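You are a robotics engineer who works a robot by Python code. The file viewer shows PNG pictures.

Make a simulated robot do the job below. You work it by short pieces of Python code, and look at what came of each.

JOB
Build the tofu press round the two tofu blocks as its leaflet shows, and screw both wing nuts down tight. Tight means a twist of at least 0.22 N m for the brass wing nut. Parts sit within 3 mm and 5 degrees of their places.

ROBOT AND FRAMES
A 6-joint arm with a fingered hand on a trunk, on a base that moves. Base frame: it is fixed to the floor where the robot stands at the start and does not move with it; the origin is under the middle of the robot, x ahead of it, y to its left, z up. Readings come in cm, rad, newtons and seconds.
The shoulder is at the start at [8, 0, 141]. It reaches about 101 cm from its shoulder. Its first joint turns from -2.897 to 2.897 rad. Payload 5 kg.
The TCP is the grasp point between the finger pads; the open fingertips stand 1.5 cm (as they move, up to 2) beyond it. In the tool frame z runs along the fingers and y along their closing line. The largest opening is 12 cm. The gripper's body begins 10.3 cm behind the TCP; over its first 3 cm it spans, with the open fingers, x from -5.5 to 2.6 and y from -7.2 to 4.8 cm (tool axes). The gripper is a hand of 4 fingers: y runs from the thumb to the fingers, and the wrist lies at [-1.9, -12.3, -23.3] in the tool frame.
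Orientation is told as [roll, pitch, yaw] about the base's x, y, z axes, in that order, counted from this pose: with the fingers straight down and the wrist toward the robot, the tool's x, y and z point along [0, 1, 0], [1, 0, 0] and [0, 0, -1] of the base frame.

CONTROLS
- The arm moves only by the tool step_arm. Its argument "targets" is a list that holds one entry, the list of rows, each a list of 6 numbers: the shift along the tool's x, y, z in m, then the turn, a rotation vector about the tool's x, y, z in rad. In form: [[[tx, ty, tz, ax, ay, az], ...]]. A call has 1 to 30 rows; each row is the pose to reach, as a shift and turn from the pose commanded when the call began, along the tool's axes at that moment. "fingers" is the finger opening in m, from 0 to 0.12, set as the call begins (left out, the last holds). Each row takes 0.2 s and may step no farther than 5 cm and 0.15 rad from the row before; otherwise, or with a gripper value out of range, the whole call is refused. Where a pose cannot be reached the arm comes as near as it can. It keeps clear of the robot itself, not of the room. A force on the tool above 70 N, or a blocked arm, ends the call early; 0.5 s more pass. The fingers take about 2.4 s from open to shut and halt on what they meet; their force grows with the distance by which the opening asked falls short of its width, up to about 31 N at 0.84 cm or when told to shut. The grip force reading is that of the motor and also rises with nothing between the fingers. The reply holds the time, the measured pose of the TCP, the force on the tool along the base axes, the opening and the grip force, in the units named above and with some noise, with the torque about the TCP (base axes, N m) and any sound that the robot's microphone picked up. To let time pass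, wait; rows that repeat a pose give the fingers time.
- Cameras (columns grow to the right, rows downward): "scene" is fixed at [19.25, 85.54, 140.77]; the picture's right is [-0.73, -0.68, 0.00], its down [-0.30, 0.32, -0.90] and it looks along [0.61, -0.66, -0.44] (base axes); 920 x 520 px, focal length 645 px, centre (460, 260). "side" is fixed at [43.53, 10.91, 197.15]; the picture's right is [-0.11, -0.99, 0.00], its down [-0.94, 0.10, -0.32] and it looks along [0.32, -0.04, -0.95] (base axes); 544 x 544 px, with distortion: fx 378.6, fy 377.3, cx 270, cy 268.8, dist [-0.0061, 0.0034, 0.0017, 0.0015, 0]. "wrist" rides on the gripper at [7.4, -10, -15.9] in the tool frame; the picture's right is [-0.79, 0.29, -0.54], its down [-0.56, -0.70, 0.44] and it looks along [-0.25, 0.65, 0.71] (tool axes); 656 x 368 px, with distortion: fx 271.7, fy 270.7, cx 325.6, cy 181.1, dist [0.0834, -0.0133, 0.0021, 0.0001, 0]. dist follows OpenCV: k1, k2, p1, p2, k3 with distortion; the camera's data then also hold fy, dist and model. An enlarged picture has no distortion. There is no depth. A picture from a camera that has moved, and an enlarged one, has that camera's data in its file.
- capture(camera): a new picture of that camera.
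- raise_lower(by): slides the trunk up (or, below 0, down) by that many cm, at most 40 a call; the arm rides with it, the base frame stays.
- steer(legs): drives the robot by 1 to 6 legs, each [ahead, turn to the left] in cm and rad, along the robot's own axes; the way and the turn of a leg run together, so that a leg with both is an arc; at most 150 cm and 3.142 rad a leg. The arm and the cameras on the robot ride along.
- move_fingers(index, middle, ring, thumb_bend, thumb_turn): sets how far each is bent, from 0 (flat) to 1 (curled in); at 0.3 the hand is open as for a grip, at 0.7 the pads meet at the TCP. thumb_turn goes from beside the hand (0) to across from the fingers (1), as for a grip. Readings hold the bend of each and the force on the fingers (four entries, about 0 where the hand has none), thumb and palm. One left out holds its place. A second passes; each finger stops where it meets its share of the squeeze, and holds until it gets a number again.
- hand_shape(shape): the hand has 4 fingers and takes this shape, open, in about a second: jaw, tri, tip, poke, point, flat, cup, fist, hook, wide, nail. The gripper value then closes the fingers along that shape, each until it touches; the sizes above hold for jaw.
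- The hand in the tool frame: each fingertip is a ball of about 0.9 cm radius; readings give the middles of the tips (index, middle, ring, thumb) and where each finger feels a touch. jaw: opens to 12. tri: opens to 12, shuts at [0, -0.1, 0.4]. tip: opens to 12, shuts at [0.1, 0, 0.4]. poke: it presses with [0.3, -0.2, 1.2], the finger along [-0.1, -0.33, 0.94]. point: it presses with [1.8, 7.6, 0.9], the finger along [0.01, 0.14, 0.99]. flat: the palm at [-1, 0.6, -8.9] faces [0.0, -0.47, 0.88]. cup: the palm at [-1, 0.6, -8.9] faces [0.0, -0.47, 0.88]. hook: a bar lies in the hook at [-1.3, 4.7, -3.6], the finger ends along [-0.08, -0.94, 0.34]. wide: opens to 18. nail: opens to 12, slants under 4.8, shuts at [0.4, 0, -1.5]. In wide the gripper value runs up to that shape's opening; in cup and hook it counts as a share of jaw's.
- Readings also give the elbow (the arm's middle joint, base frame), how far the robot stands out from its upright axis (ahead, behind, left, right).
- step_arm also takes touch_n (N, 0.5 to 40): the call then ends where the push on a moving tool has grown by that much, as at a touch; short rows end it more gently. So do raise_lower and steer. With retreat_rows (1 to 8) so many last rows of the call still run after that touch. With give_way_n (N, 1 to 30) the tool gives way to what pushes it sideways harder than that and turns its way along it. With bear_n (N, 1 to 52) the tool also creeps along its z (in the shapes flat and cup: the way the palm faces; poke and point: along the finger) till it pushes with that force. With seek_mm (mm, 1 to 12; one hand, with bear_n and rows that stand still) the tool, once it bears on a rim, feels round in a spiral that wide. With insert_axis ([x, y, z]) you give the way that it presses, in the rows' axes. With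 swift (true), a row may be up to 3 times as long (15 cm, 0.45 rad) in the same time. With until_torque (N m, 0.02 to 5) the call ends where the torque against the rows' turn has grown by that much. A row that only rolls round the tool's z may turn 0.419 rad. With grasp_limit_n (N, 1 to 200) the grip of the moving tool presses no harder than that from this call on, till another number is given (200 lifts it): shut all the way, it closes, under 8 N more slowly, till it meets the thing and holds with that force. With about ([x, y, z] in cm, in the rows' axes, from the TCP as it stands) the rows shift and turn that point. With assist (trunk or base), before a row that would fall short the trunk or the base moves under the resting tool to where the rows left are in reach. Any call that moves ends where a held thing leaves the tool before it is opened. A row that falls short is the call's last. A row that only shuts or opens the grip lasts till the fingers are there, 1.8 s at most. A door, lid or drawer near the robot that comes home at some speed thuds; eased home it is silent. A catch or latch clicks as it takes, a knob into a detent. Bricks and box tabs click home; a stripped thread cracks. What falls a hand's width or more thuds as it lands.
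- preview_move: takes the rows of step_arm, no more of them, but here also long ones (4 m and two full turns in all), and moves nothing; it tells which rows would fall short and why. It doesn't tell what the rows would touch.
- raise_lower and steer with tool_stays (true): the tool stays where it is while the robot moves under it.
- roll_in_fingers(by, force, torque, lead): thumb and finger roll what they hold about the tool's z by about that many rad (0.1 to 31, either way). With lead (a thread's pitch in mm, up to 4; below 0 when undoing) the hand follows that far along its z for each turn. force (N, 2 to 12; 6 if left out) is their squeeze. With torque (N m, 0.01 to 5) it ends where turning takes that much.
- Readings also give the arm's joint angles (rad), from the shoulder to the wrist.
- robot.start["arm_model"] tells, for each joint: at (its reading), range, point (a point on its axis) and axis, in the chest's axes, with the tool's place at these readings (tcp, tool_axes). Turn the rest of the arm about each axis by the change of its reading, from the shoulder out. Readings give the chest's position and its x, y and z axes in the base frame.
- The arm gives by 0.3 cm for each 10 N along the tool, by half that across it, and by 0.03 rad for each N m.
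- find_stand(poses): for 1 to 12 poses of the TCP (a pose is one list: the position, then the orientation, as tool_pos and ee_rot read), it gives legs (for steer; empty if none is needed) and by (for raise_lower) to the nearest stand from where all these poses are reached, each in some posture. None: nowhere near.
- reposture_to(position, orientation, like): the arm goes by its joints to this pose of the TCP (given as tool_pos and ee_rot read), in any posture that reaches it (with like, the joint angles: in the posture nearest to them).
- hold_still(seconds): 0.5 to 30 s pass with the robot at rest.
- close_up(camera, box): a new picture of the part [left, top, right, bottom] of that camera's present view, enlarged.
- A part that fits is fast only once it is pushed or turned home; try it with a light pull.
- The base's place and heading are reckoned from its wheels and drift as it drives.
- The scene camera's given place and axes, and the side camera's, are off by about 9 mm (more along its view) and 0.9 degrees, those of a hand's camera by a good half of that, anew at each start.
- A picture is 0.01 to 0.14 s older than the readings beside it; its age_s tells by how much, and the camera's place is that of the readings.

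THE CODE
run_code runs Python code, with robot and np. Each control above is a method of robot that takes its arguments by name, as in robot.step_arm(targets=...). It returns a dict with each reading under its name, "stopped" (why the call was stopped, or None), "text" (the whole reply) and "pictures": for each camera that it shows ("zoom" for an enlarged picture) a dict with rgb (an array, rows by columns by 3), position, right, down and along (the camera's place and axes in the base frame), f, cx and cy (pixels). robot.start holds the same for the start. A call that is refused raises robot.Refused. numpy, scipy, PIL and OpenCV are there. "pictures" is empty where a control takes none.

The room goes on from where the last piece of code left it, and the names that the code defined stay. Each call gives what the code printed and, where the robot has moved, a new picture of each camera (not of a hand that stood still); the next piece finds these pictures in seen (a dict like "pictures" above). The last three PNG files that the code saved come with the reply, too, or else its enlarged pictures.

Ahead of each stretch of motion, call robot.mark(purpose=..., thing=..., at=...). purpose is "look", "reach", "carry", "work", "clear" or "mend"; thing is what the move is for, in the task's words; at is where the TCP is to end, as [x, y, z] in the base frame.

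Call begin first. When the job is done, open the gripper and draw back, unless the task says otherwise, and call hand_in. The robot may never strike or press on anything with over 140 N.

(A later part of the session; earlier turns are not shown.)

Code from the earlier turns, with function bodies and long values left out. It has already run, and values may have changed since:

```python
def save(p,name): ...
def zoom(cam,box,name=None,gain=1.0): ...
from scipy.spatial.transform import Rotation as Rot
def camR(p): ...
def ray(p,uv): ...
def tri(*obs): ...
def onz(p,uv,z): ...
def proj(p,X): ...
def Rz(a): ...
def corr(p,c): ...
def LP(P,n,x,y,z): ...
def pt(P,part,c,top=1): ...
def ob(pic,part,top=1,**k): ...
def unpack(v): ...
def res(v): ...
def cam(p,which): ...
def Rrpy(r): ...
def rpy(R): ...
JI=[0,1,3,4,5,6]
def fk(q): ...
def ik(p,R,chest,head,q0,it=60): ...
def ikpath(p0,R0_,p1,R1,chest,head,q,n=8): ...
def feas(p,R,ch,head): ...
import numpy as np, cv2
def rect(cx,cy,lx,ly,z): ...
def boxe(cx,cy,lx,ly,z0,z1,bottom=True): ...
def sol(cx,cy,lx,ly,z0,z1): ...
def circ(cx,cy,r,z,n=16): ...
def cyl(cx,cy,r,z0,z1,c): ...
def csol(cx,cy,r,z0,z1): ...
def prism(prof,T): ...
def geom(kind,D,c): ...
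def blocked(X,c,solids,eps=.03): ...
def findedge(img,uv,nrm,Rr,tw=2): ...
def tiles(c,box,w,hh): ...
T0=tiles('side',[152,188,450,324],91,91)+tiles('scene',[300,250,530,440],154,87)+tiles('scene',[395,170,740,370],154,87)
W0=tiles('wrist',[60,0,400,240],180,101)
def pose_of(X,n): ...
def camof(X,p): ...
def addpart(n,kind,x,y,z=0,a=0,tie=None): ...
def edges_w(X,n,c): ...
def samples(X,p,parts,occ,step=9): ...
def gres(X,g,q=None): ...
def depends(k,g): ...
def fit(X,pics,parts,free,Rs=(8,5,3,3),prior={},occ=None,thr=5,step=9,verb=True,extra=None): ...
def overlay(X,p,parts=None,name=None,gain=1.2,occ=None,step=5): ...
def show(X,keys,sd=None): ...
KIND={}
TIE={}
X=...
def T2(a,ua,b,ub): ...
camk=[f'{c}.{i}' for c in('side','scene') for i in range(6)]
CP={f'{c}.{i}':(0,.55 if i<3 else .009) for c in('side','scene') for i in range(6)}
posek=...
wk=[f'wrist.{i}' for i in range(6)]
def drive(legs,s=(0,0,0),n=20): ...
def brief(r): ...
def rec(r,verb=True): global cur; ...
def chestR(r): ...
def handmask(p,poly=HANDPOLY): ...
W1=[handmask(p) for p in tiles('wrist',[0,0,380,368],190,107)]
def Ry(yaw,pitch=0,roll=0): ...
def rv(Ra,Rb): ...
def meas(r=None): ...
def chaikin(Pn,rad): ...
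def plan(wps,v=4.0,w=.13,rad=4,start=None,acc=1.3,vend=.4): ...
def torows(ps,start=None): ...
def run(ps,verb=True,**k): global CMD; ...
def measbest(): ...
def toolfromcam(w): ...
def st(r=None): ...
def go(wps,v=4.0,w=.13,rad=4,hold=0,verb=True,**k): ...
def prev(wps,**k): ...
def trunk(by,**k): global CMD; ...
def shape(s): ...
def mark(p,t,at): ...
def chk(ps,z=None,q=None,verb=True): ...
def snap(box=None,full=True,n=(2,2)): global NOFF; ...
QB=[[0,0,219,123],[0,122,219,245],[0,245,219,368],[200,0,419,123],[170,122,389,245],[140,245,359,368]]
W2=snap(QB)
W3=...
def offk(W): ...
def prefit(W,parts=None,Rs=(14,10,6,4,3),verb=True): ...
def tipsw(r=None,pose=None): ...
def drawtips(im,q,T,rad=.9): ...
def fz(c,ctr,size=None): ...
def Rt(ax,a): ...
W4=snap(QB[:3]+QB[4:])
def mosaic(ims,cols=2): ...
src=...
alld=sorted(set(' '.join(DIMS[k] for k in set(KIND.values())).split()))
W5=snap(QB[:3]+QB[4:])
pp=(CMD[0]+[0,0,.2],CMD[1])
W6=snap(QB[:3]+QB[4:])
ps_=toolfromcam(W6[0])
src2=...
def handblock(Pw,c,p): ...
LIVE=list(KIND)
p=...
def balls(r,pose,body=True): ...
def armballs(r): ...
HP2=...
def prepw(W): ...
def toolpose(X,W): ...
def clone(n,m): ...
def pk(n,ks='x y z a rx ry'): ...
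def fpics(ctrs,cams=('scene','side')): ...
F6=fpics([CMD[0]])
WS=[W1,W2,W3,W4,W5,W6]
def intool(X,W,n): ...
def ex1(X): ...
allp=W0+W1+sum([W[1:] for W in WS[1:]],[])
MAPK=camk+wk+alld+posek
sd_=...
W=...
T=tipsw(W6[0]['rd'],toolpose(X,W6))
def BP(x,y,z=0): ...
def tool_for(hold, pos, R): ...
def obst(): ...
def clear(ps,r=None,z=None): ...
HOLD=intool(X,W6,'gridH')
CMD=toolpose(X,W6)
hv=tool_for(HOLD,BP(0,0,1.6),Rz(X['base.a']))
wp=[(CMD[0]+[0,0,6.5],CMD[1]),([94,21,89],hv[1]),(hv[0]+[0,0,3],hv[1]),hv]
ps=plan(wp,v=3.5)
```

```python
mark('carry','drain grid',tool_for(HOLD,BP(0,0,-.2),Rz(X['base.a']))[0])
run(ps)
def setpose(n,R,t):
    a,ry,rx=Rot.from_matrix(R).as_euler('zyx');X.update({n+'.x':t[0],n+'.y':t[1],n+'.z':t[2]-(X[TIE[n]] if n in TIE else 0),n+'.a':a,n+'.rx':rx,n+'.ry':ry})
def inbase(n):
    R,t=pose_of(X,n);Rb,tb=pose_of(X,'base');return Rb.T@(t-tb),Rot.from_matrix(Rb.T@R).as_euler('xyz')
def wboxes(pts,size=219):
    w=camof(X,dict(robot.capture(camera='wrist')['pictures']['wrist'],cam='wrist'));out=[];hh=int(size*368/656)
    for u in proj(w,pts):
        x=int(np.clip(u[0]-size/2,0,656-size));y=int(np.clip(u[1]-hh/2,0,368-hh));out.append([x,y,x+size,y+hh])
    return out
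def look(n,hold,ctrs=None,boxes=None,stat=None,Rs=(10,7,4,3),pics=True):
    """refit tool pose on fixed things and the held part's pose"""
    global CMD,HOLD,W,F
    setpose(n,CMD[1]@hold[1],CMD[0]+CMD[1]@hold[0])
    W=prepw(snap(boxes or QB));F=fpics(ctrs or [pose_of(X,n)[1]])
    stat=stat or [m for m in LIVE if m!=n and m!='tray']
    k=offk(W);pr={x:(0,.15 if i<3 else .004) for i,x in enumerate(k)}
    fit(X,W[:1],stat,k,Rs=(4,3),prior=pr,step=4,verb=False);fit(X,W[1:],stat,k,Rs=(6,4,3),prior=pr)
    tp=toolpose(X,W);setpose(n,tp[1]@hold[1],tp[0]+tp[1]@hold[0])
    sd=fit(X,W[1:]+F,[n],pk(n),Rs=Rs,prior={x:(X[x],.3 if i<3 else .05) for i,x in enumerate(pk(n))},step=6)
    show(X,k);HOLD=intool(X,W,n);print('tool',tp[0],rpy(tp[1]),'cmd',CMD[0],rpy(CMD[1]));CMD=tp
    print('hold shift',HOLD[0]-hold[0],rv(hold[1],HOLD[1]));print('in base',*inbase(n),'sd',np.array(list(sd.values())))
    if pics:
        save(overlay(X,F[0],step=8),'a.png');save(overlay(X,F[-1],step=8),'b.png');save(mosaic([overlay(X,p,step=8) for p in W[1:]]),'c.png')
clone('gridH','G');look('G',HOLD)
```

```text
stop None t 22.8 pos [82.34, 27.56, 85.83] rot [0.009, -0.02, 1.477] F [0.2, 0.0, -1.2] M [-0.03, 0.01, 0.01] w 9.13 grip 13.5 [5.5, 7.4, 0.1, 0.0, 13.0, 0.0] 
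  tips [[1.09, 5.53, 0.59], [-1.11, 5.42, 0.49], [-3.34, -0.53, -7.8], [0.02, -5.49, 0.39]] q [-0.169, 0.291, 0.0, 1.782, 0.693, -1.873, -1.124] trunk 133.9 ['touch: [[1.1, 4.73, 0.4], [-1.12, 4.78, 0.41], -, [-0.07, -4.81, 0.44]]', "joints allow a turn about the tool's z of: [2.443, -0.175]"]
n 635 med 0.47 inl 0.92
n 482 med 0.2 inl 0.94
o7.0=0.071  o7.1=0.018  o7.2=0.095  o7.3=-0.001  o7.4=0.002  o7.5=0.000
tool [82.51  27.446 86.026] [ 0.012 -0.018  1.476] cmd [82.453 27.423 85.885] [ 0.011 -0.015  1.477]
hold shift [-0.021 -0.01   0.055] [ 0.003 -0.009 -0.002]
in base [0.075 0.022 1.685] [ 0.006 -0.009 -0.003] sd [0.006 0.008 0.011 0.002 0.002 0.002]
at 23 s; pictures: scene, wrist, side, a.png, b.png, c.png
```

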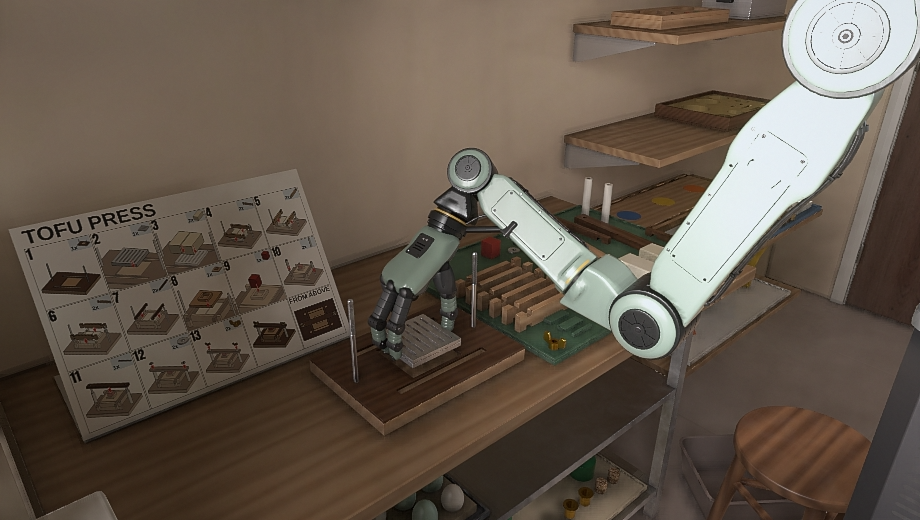

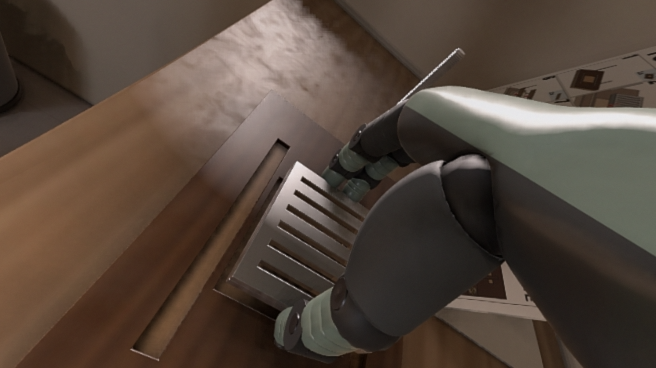

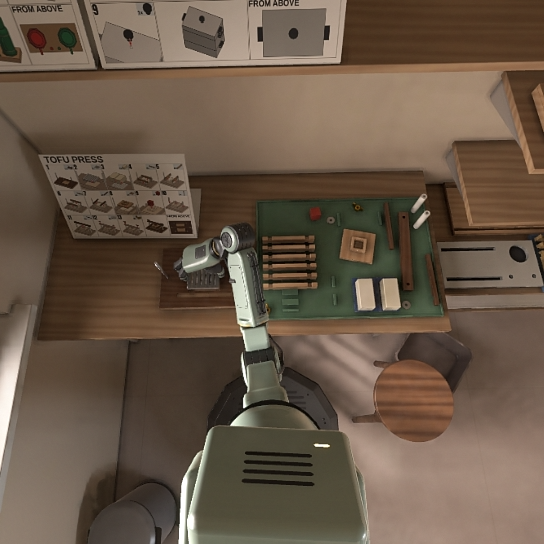

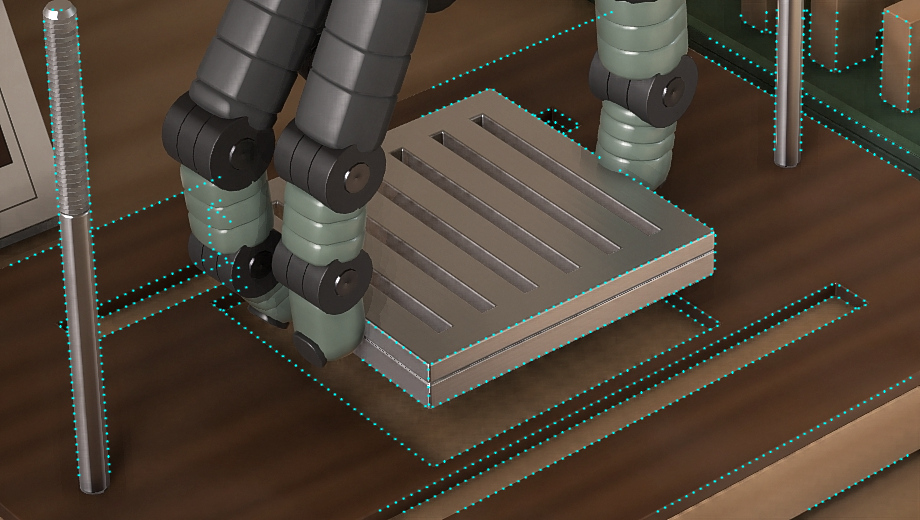

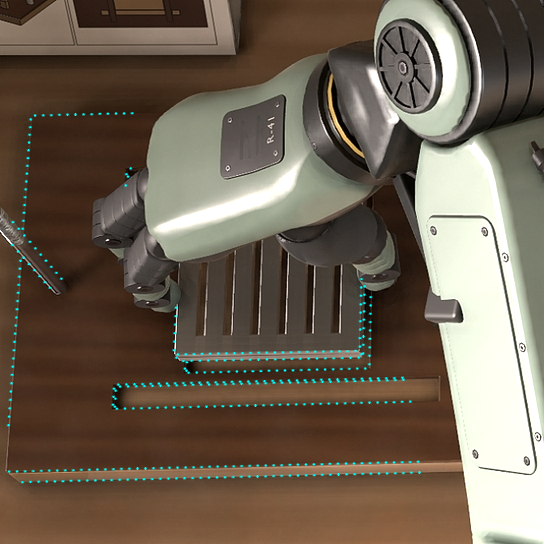

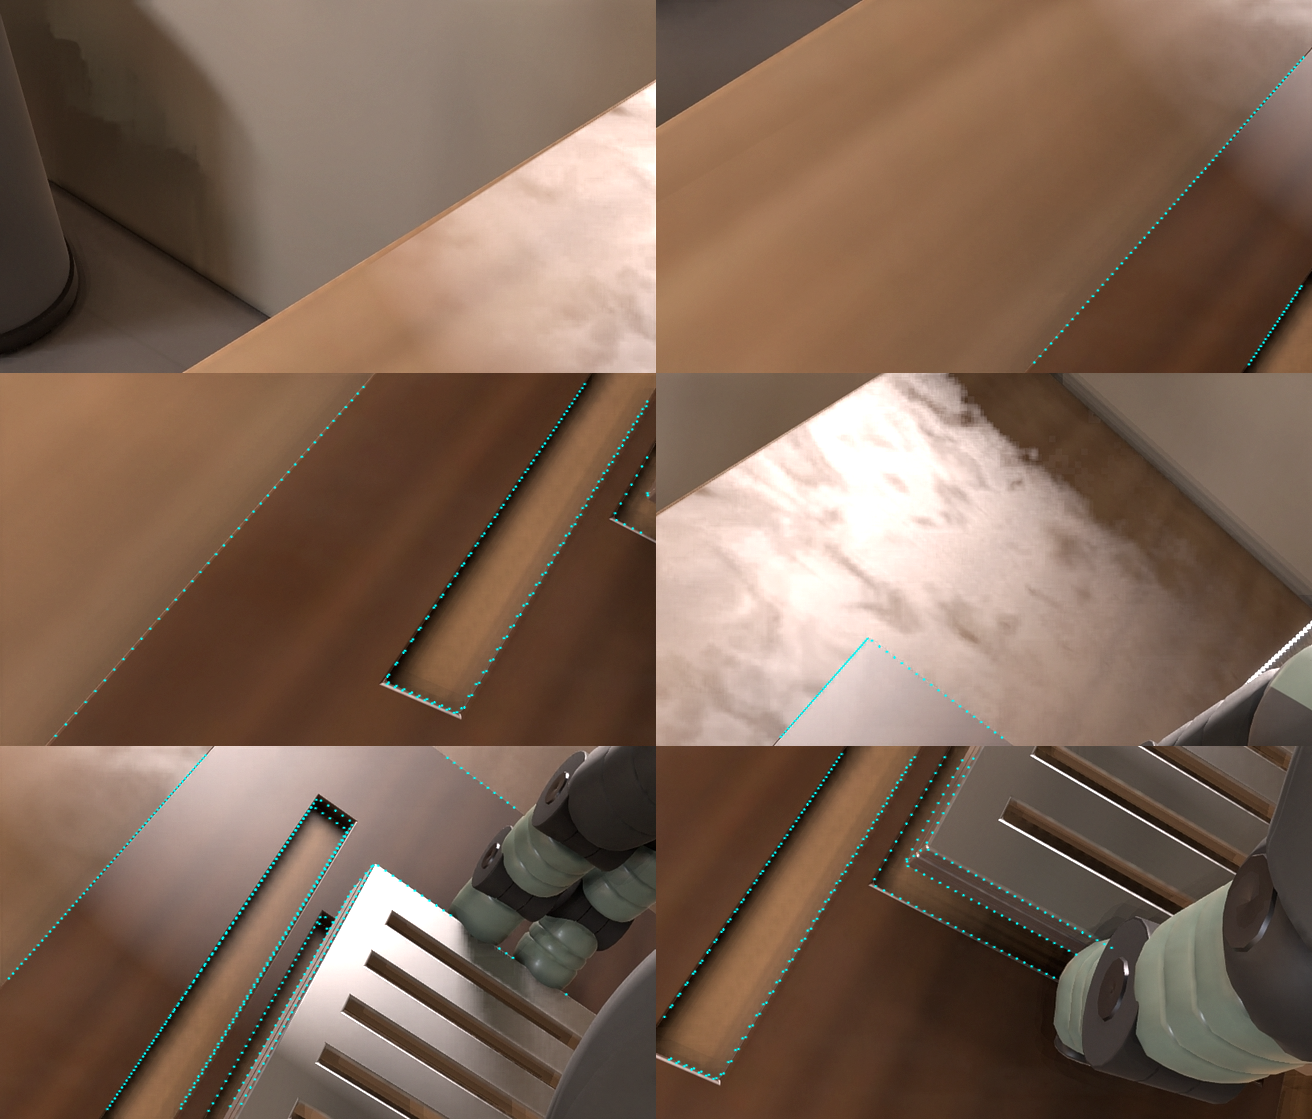

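```python
def lerp(a,b,s):
    return (a[0]*(1-s)+b[0]*s,Rot.from_rotvec(s*Rot.from_matrix(b[1]@a[1].T).as_rotvec()).as_matrix()@a[1])
def lower(pos,R,z0,z1,dz=.12,n0=3,**k):
    a=tool_for(HOLD,np.array(pos)+[0,0,z0],R)
    ps=[lerp(CMD,a,s) for s in np.linspace(0,1,n0+1)[1:]]+[tool_for(HOLD,np.array(pos)+[0,0,z],R) for z in np.arange(z0-dz,z1-1e-6,-dz)]
    return run(ps,**k)
r=lower(BP(0,0,0),Rz(X['base.a']),.45,-.5,touch_n=3)
QC=[[60,245,279,368],[170,122,389,245],[140,245,359,368],[100,150,319,273]]
look('G',HOLD,boxes=QC)
```

```text
stop stopped in row 10: the force on the tool changed by as much as was asked; the commanded pose now lies on the row's line, as far along as the tool got t 25.2 pos [82.37, 27.55, 84.33] rot [0.014, -0.011, 1.477] F [1.2, 0.5, 1.0] M [-0.01, -0.01, -0.01] w 9.11 grip 14.0 [5.5, 8.3, 0.0, 0.1, 14.1, 0.0] 
  tips [[1.09, 5.53, 0.59], [-1.19, 5.49, 0.48], [-3.34, -0.53, -7.8], [0.02, -5.49, 0.39]] q [-0.171, 0.281, 0.0, 1.747, 0.681, -1.843, -1.15] trunk 133.9 ['touch: [[1.05, 4.79, 0.49], [-1.25, 4.86, 0.52], -, [0.04, -4.95, 0.42]]', "joints allow a turn about the tool's z of: [2.443, -0.349]", "stopped in row 10: the force on the tool changed by as much as was asked; the commanded pose now lies on the row's line, as far along as the tool got"]
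n 724 med 0.43 inl 0.88
n 672 med 0.14 inl 0.92
o8.0=0.157  o8.1=0.035  o8.2=0.151  o8.3=-0.001  o8.4=0.003  o8.5=-0.002
tool [82.463 27.399 84.324] [ 0.016 -0.011  1.474] cmd [82.307 27.364 84.173] [ 0.012 -0.012  1.476]
hold shift [-0.007  0.008  0.002] [ 0.    -0.001  0.003]
in base [ 0.034 -0.031 -0.021] [-0.001 -0.006 -0.002] sd [0.005 0.006 0.01  0.001 0.002 0.002]
at 25 s; pictures: scene, wrist, side, a.png, b.png, c.png
```

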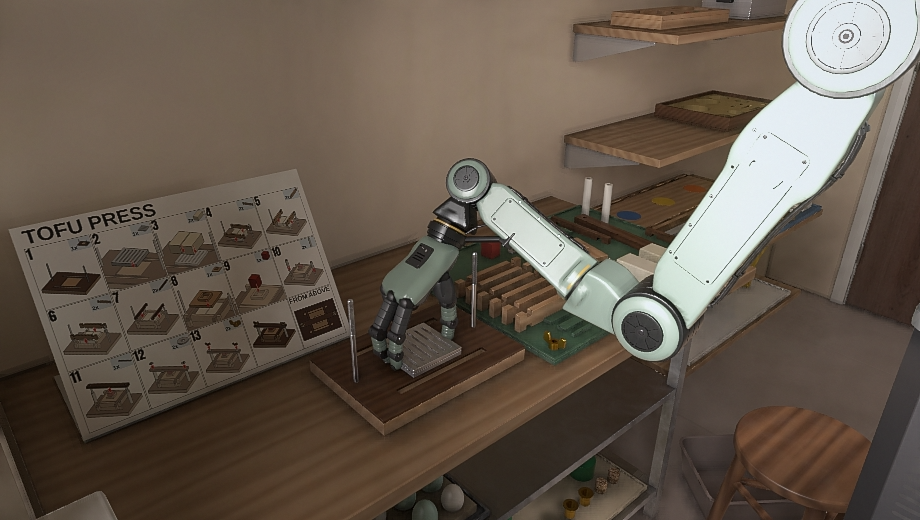

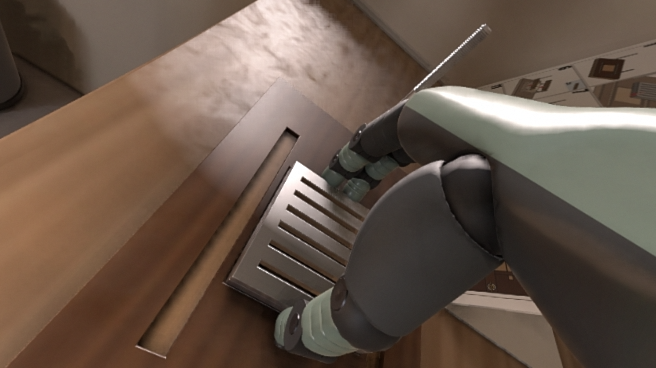

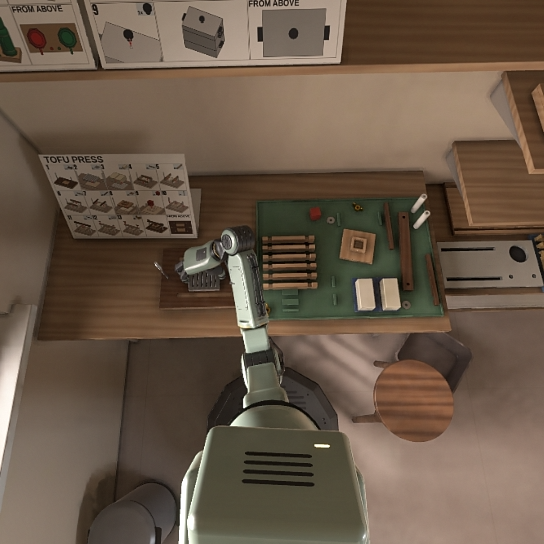

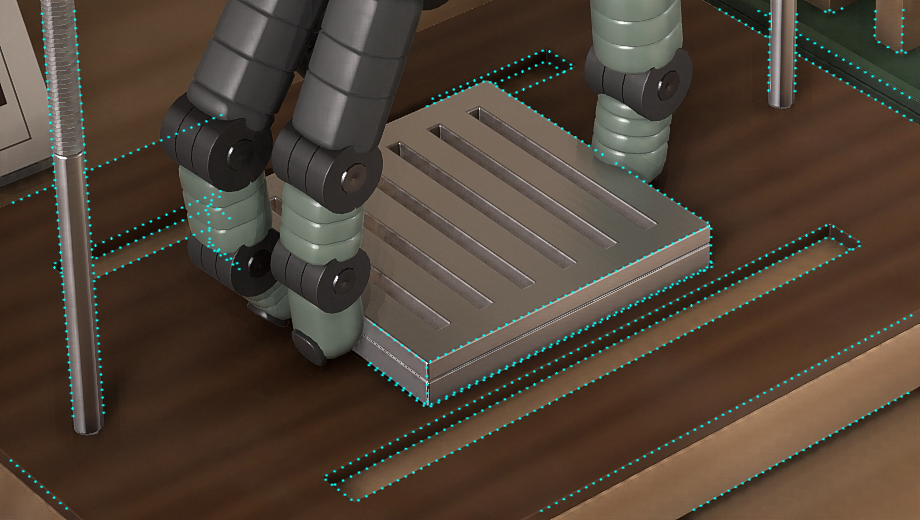

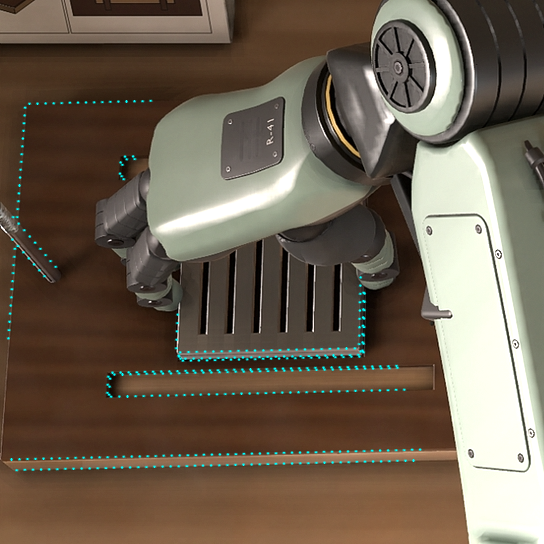

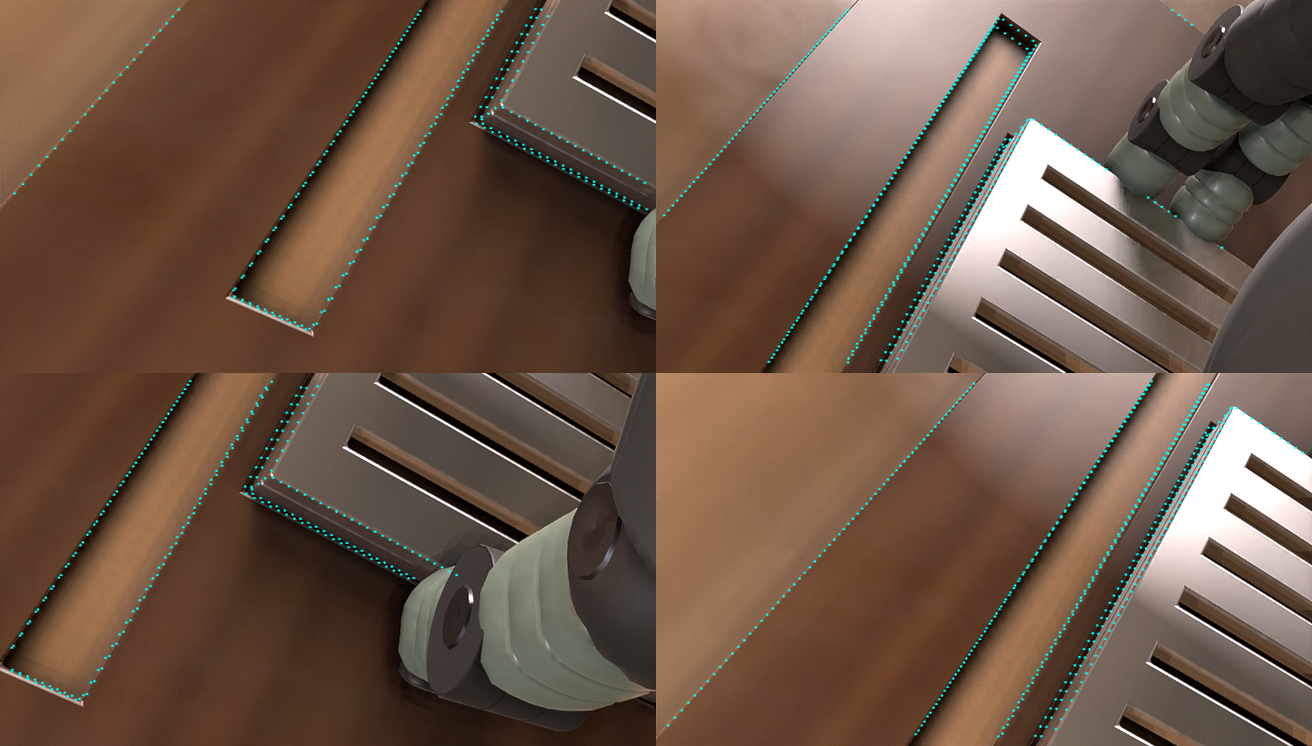

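```python
mark('clear','drain grid',CMD[0]+[0,0,.1])
r=run([CMD,CMD,(CMD[0]+[0,0,.1],CMD[1])],fingers=.106)
def check(n,pos=None,R=None,ctrs=None,Rs=(10,7,4,3),free='x y z a rx ry',wr=True,boxes=None):
    global W,F
    if pos is not None:setpose(n,R,np.array(pos))
    F=fpics(ctrs or [pose_of(X,n)[1]]);W=[None]
    if wr:
        W=prepw(snap(boxes or wboxes(ctrs or [pose_of(X,n)[1]])));k=offk(W);pr={x:(0,.15 if i<3 else .004) for i,x in enumerate(k)};stat=[m for m in LIVE if m!=n and m!='tray']
        fit(X,W[:1],stat,k,Rs=(4,3),prior=pr,step=4,verb=False);fit(X,W,stat,k,Rs=(6,4,3),prior=pr,step=6,verb=False)
    sd=fit(X,W[1:]+F,[n],pk(n,free),Rs=Rs,prior={x:(X[x],.3 if i<3 else .05) for i,x in enumerate(pk(n))},step=6)
    print(n,'in base',*inbase(n),'sd',np.array(list(sd.values())))
    save(overlay(X,F[0],step=10),'a.png');save(overlay(X,F[-1],step=10),'b.png')
    if wr:save(mosaic([overlay(X,p,step=10) for p in W[1:]]),'c.png')
check('G',BP(0,0,-.3),Rz(X['base.a']),boxes=QC)
```

```text
stop None t 26.9 pos [82.34, 27.45, 84.37] rot [0.013, -0.015, 1.478] F [0.4, -0.1, -1.7] M [-0.02, -0.02, 0.0] w 10.62 grip 0.1 [0.1, 0.0, 0.0, 0.0, 0.0, 0.0] 
  tips [[1.07, 6.23, 0.52], [-1.08, 6.17, 0.54], [-3.27, -0.92, -6.51], [0.01, -6.4, 0.31]] q [-0.171, 0.281, 0.0, 1.749, 0.681, -1.845, -1.148] trunk 133.9 ["joints allow a turn about the tool's z of: [2.443, -0.349]"]
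n 609 med 0.27 inl 0.93
G in base [-0.009 -0.037 -0.386] [-0.004  0.005 -0.002] sd [0.005 0.007 0.009 0.001 0.002 0.002]
at 27 s; pictures: scene, wrist, side, a.png, b.png, c.png
```

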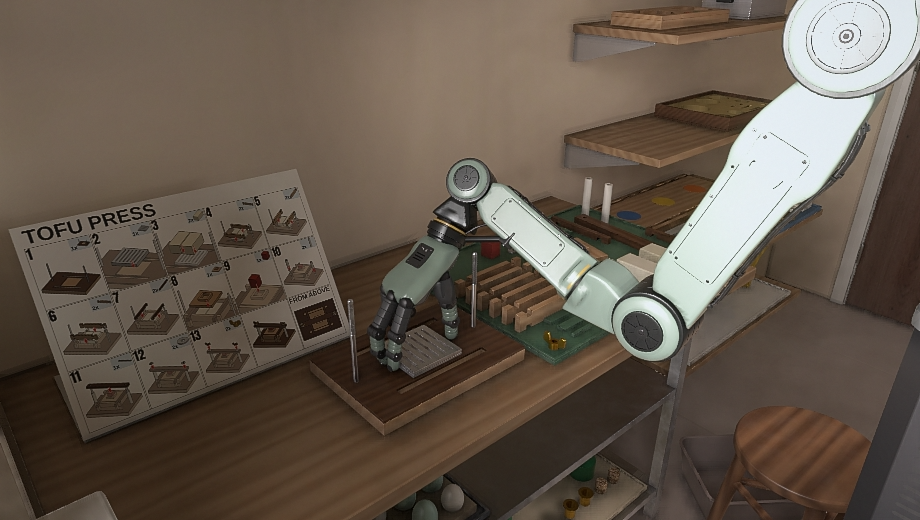

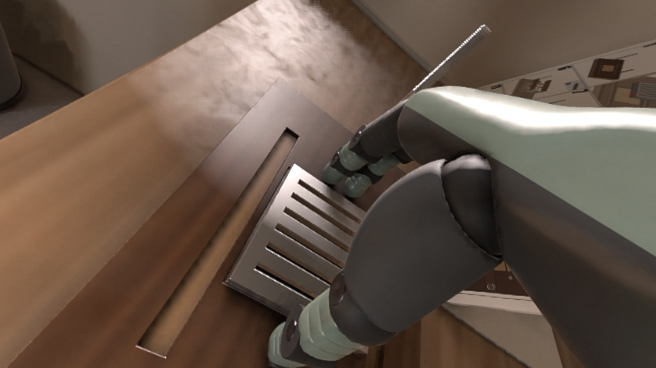

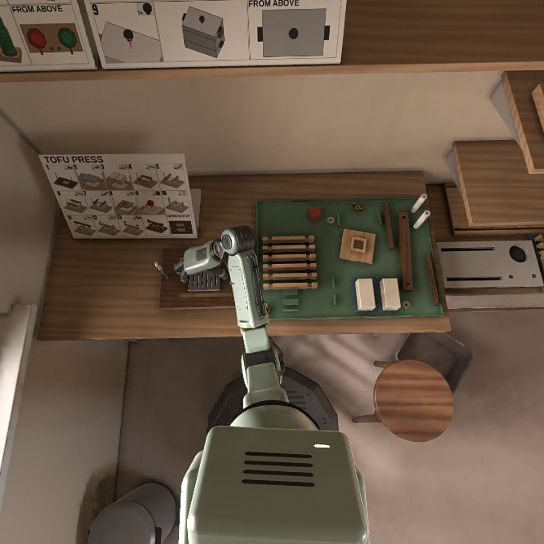

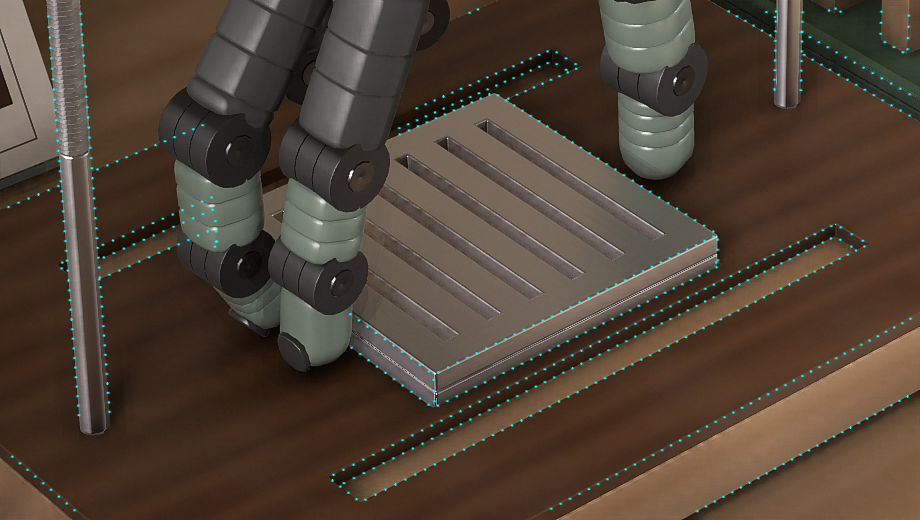

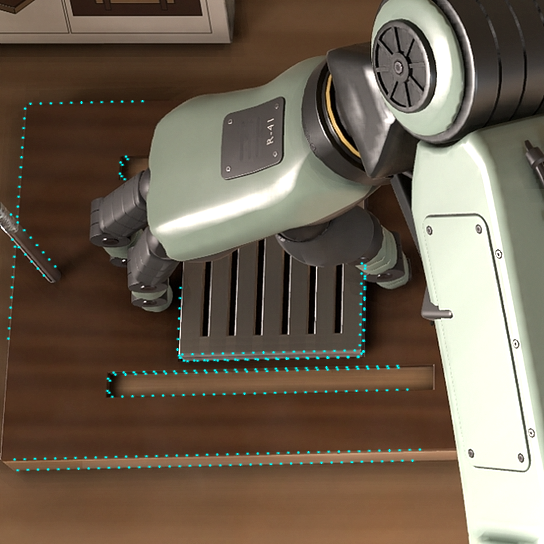

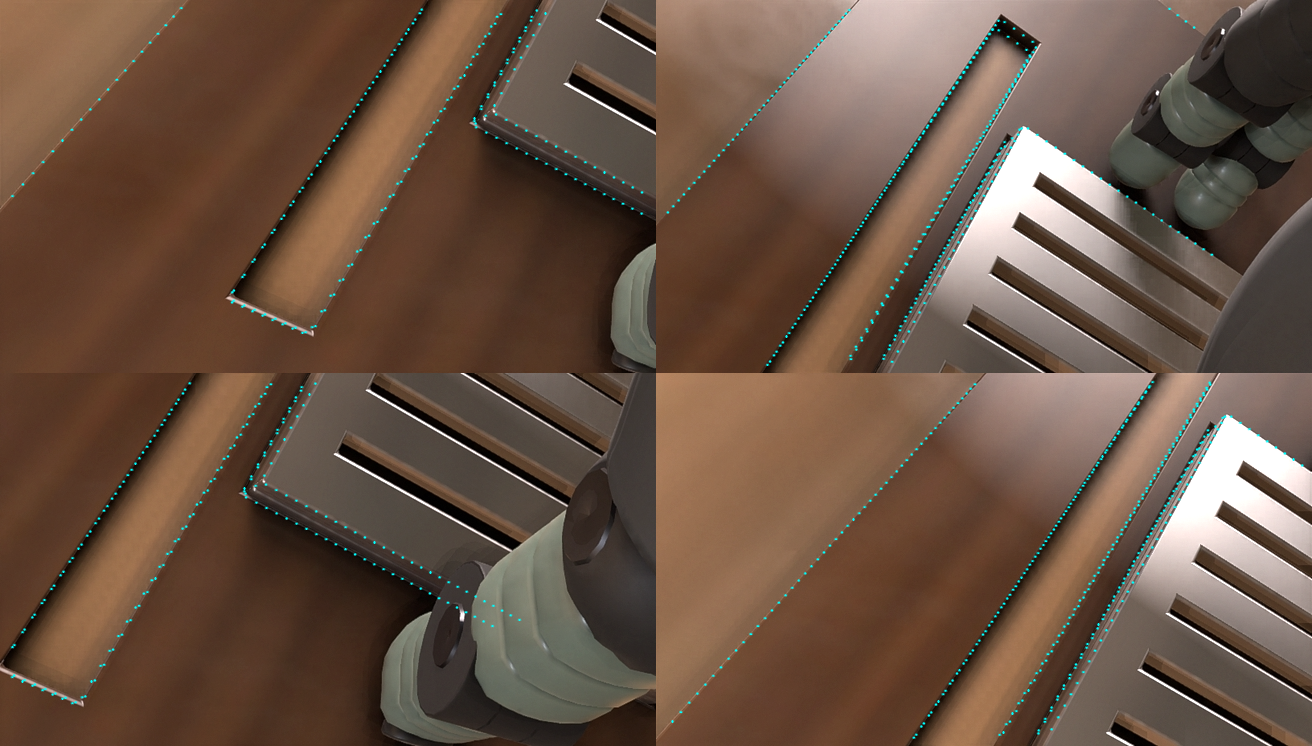

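```python
setpose('G',Rz(X['base.a']-.002),BP(-.01,-.035,-.39))
show(X,pk('t1')+pk('t2')+['tL','tW','tH'])
def grip_pose(n,local,R,tip=(0,0.05,.47)):
    Rn,tn=pose_of(X,n);return (tn+Rn@np.array(local,float)-R@np.array(tip),R)
Rtf=Ry(X['t1.a'])@Rt(0,-.012)
g=grip_pose('t1',[0,0,2.1],Rtf);print(g[0])
mark('reach','tofu block',g[0])
trunk(12)
wp=[([80,22,101],Ry(1.0)),([75,0,100],Ry(.1)),(g[0]+[0,1.5,9],Rtf),(g[0]+[0,0,4.5],Rtf)]
ps=plan(wp);e,_=chk(ps);clear(ps)
```

```text
t1.x=70.718  t1.y=-21.871  t1.z=0.513  t1.a=-0.097  t1.rx=0.000  t1.ry=0.000  t2.x=69.885  t2.y=-29.537  t2.z=0.539  t2.a=-0.095  t2.rx=0.000  t2.ry=0.000  tL=9.336  tW=4.583  tH=3.695
[ 70.662 -21.866  84.072]
stop None t 28.9 pos [82.4, 27.39, 96.15] rot [0.015, -0.013, 1.478] F [0.6, 0.8, 0.0] M [-0.01, -0.03, -0.03] w 10.6 grip 0.0 [0.0, 0.0, 0.0, 0.0, 0.0, 0.0] 
  tips [[1.07, 6.23, 0.52], [-1.08, 6.17, 0.54], [-3.3, -0.84, -6.61], [0.01, -6.4, 0.31]] q [-0.171, 0.281, 0.0, 1.747, 0.681, -1.845, -1.15] trunk 145.99 []
rows 21 maxerr 0.01 qmin [-0.16 -0.06  1.78  0.37 -1.84 -1.11] qmax [ 0.9   0.27  2.3   0.67 -1.44 -0.49] maxdq 0.1 elbow low [ 38.  11. 105.] elbow end [ 40.   6. 106.]
clear {'rodL': (4.9, 0), 'rodR': (2.4, 0)}
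at 29 s; pictures: scene, wrist, side
```

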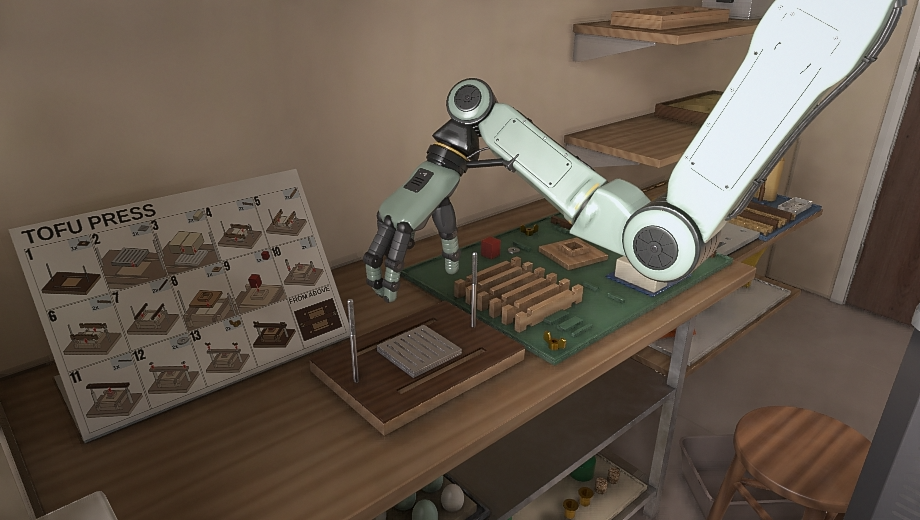

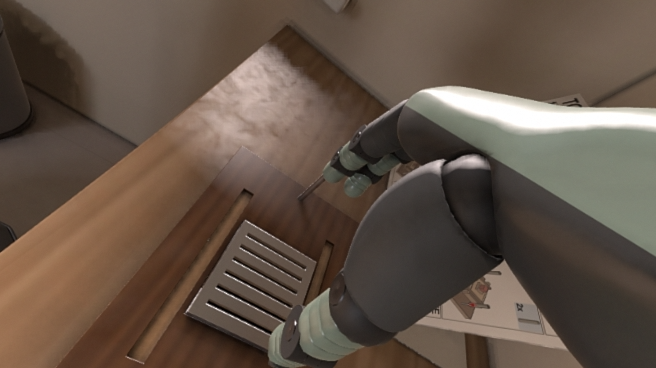

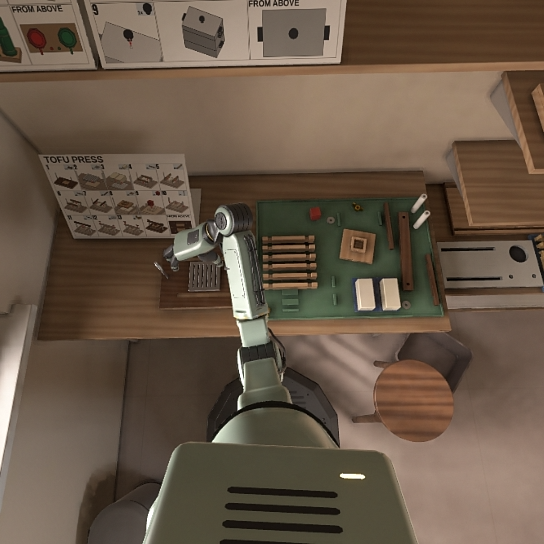

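```python
W9=prepw(snap(QC));F9=fpics([BP(0,0,0)]);prefit(W9,verb=False)
run(ps,fingers=.108)
W10=prepw(snap(QB[1:3]+QB[4:]));prefit(W10)
F10=fpics([pose_of(X,'t1')[1]])
save(mosaic([overlay(X,p,step=10,gain=1) for p in W10[1:]]),'c.png');save(overlay(X,F10[0],step=10,gain=1),'a.png')
```

```text
stop None t 33.5 pos [70.91, -21.8, 88.44] rot [0.005, -0.01, -0.088] F [0.1, -0.1, -0.1] M [-0.01, 0.03, -0.03] w 10.82 grip 0.0 [0.1, 0.1, 0.1, 0.0, 0.1, 0.1] 
  tips [[1.17, 6.32, 0.52], [-1.11, 6.32, 0.55], [-3.3, -0.84, -6.61], [-0.06, -6.39, 0.33]] q [0.901, 0.073, 0.0, 1.787, 0.511, -1.442, -0.869] trunk 145.99 ["joints allow a turn about the tool's z of: [2.443, -1.222]"]
n 823 med 0.19 inl 0.97
n 363 med 0.45 inl 0.97
o11.0=-0.081  o11.1=-0.113  o11.2=0.112  o11.3=-0.002  o11.4=0.003  o11.5=-0.000
at 33 s; pictures: scene, wrist, side, c.png, a.png
```

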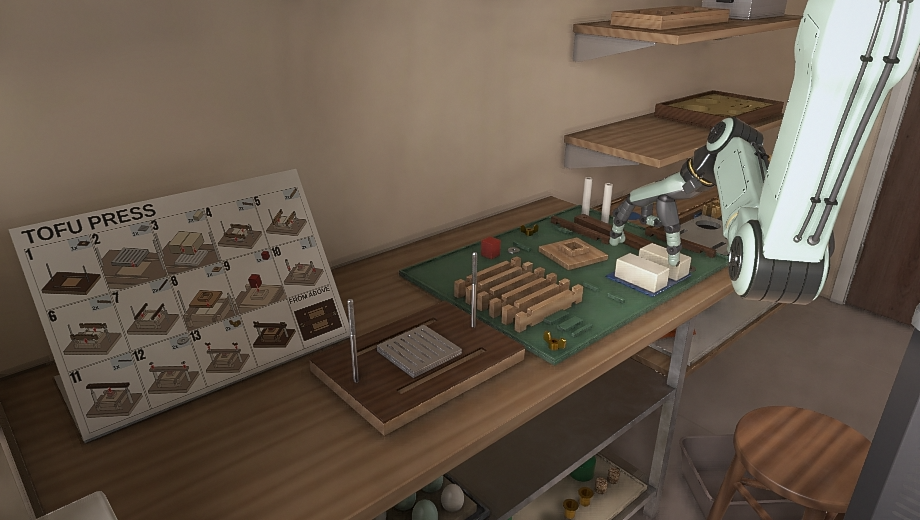

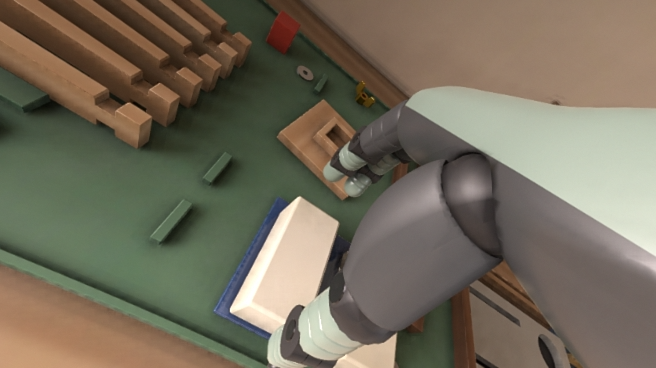

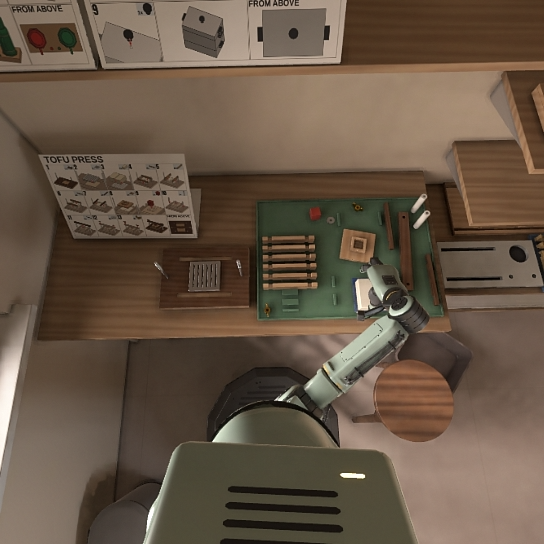

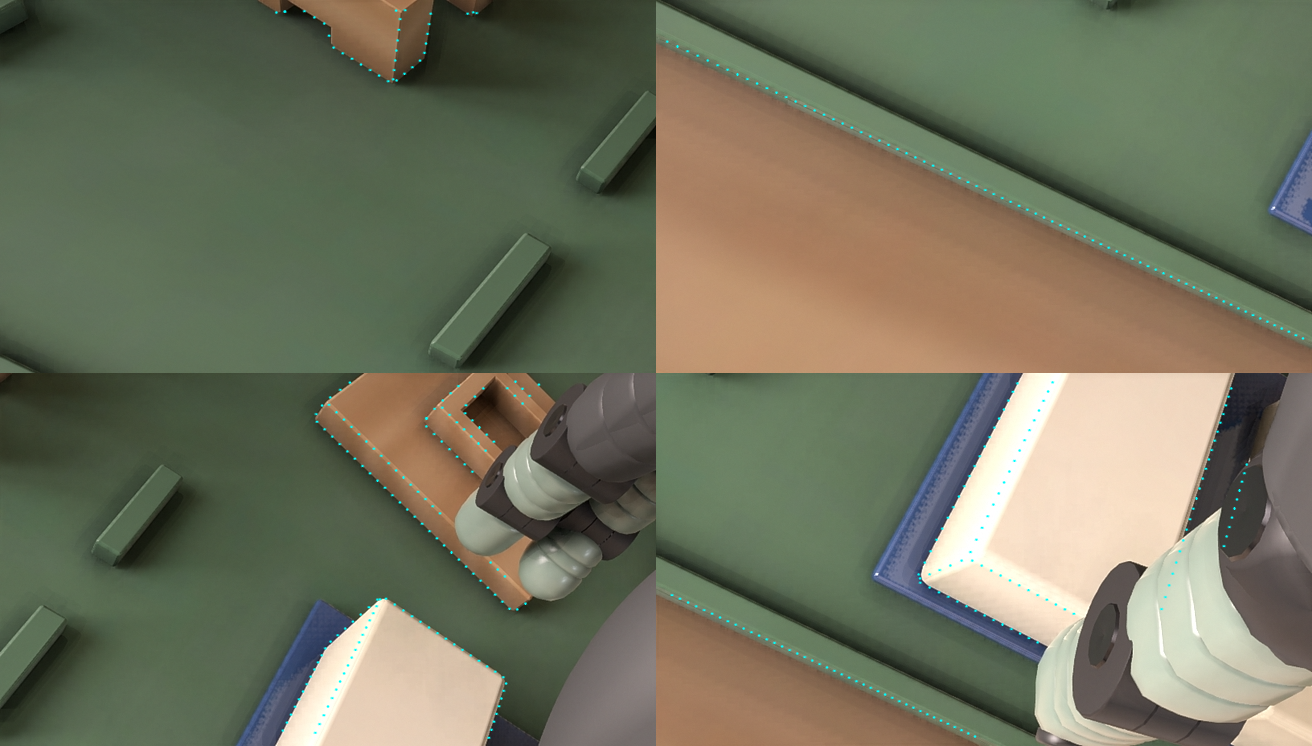

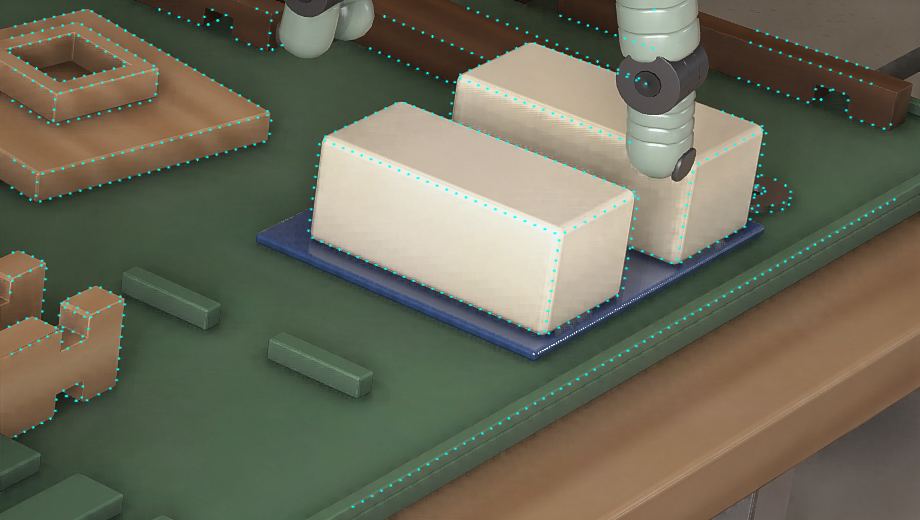

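```python
src=src.replace("    if kind=='tofu': return boxe(0,0,g['tL'],g['tW'],0,g['tH']),[sol(0,0,g['tL'],g['tW'],0,g['tH'])]\n","""    if kind=='tofu':
        r=g['tr'];hs=np.array([g['tL'],g['tW'],g['tH']])/2-r;m=np.array([0,0,g['tH']/2]);E=[];cc=c-m
        for ax in range(3):
            i,j=(ax+1)%3,(ax+2)%3
            for si in(1,-1):
                for sj in(1,-1):
                    a=np.zeros(3);a[i]=si*hs[i];a[j]=sj*hs[j];v=cc-a;n=np.zeros(3);n[i]=-v[j];n[j]=v[i];n/=np.linalg.norm(n)
                    if n[i]*si+n[j]*sj<0:n=-n
                    e=np.zeros(3);e[ax]=hs[ax] if (v[i]*si>0)!=(v[j]*sj>0) else 0
                    E.append((m+a+r*n-e,m+a+r*n+e))
        return E,[sol(0,0,g['tL']-r*.7,g['tW']-r*.7,r*.35,g['tH']-r*.35)]
""")
src2=src2.replace("'tofu':'tL tW tH'","'tofu':'tL tW tH tr'")
open('vis.py','w').write(src);exec(src);open('vis2.py','w').write(src2);exec(src2)
X.update(tr=.22,tL=9.4,tW=4.65,tH=3.9);X['t1.z']=X['t2.z']=.4
k=['tL','tW','tH','tr']+pk('t1','x y z a')+pk('t2','x y z a')
sd_=fit(X,T0+W0+W1+W2[1:]+W10[1:]+F10,['t1','t2'],k,Rs=(6,4,3),prior={'tr':(.22,.05)});show(X,k,sd_)
CMD=toolpose(X,W10);print(CMD[0],rpy(CMD[1]))
Rtf=Ry(X['t1.a'])@Rt(0,-.012);g=grip_pose('t1',[0,0,2.2],Rtf);print(g[0])
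go([g],v=2)
r=run([g]*5,fingers=0,grasp_limit_n=5)
```

```text
n 1419 med 0.13 inl 1.0
tL=9.387±0.016  tW=4.613±0.010  tH=3.947±0.025  tr=0.290±0.030  t1.x=70.734±0.007  t1.y=-21.869±0.005  t1.z=0.389±0.015  t1.a=-0.097±0.002  t2.x=69.904±0.008  t2.y=-29.542±0.007  t2.z=0.395±0.019  t2.a=-0.097±0.002
[ 70.793 -21.865  88.545] [ 0.001 -0.006 -0.092]
[ 70.678 -21.863  84.048]
stop None t 34.6 pos [70.8, -21.9, 83.98] rot [-0.004, -0.015, -0.098] F [-0.6, 0.7, 0.8] M [0.02, -0.01, 0.0] w 10.82 grip 0.0 [0.1, 0.0, 0.0, 0.1, 0.0, 0.1] 
  tips [[1.17, 6.32, 0.52], [-1.11, 6.32, 0.55], [-3.3, -0.84, -6.61], [-0.06, -6.39, 0.33]] q [0.904, 0.052, 0.0, 1.679, 0.524, -1.319, -0.932] trunk 145.99 ["joints allow a turn about the tool's z of: [2.618, -1.571]"]
stop None t 36.7 pos [70.8, -21.89, 84.02] rot [-0.004, -0.015, -0.096] F [0.1, 0.1, -0.2] M [-0.01, 0.07, 0.05] w 9.14 grip 4.8 [1.7, 3.1, 0.0, 0.0, 4.6, 0.0] 
  tips [[1.08, 5.49, 0.52], [-1.13, 5.53, 0.5], [-3.29, -0.64, -7.44], [0.01, -5.36, 0.41]] q [0.902, 0.052, 0.0, 1.681, 0.52, -1.319, -0.932] trunk 145.99 ['mean force: [-0.02, -0.12, -0.18]', 'touch: [[1.11, 4.77, 0.51], [-1.13, 4.76, 0.51], -, [0.01, -4.53, 0.36]]', "joints allow a turn about the tool's z of: [2.618, -1.571]"]
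at 37 s; pictures: scene, wrist, side
```

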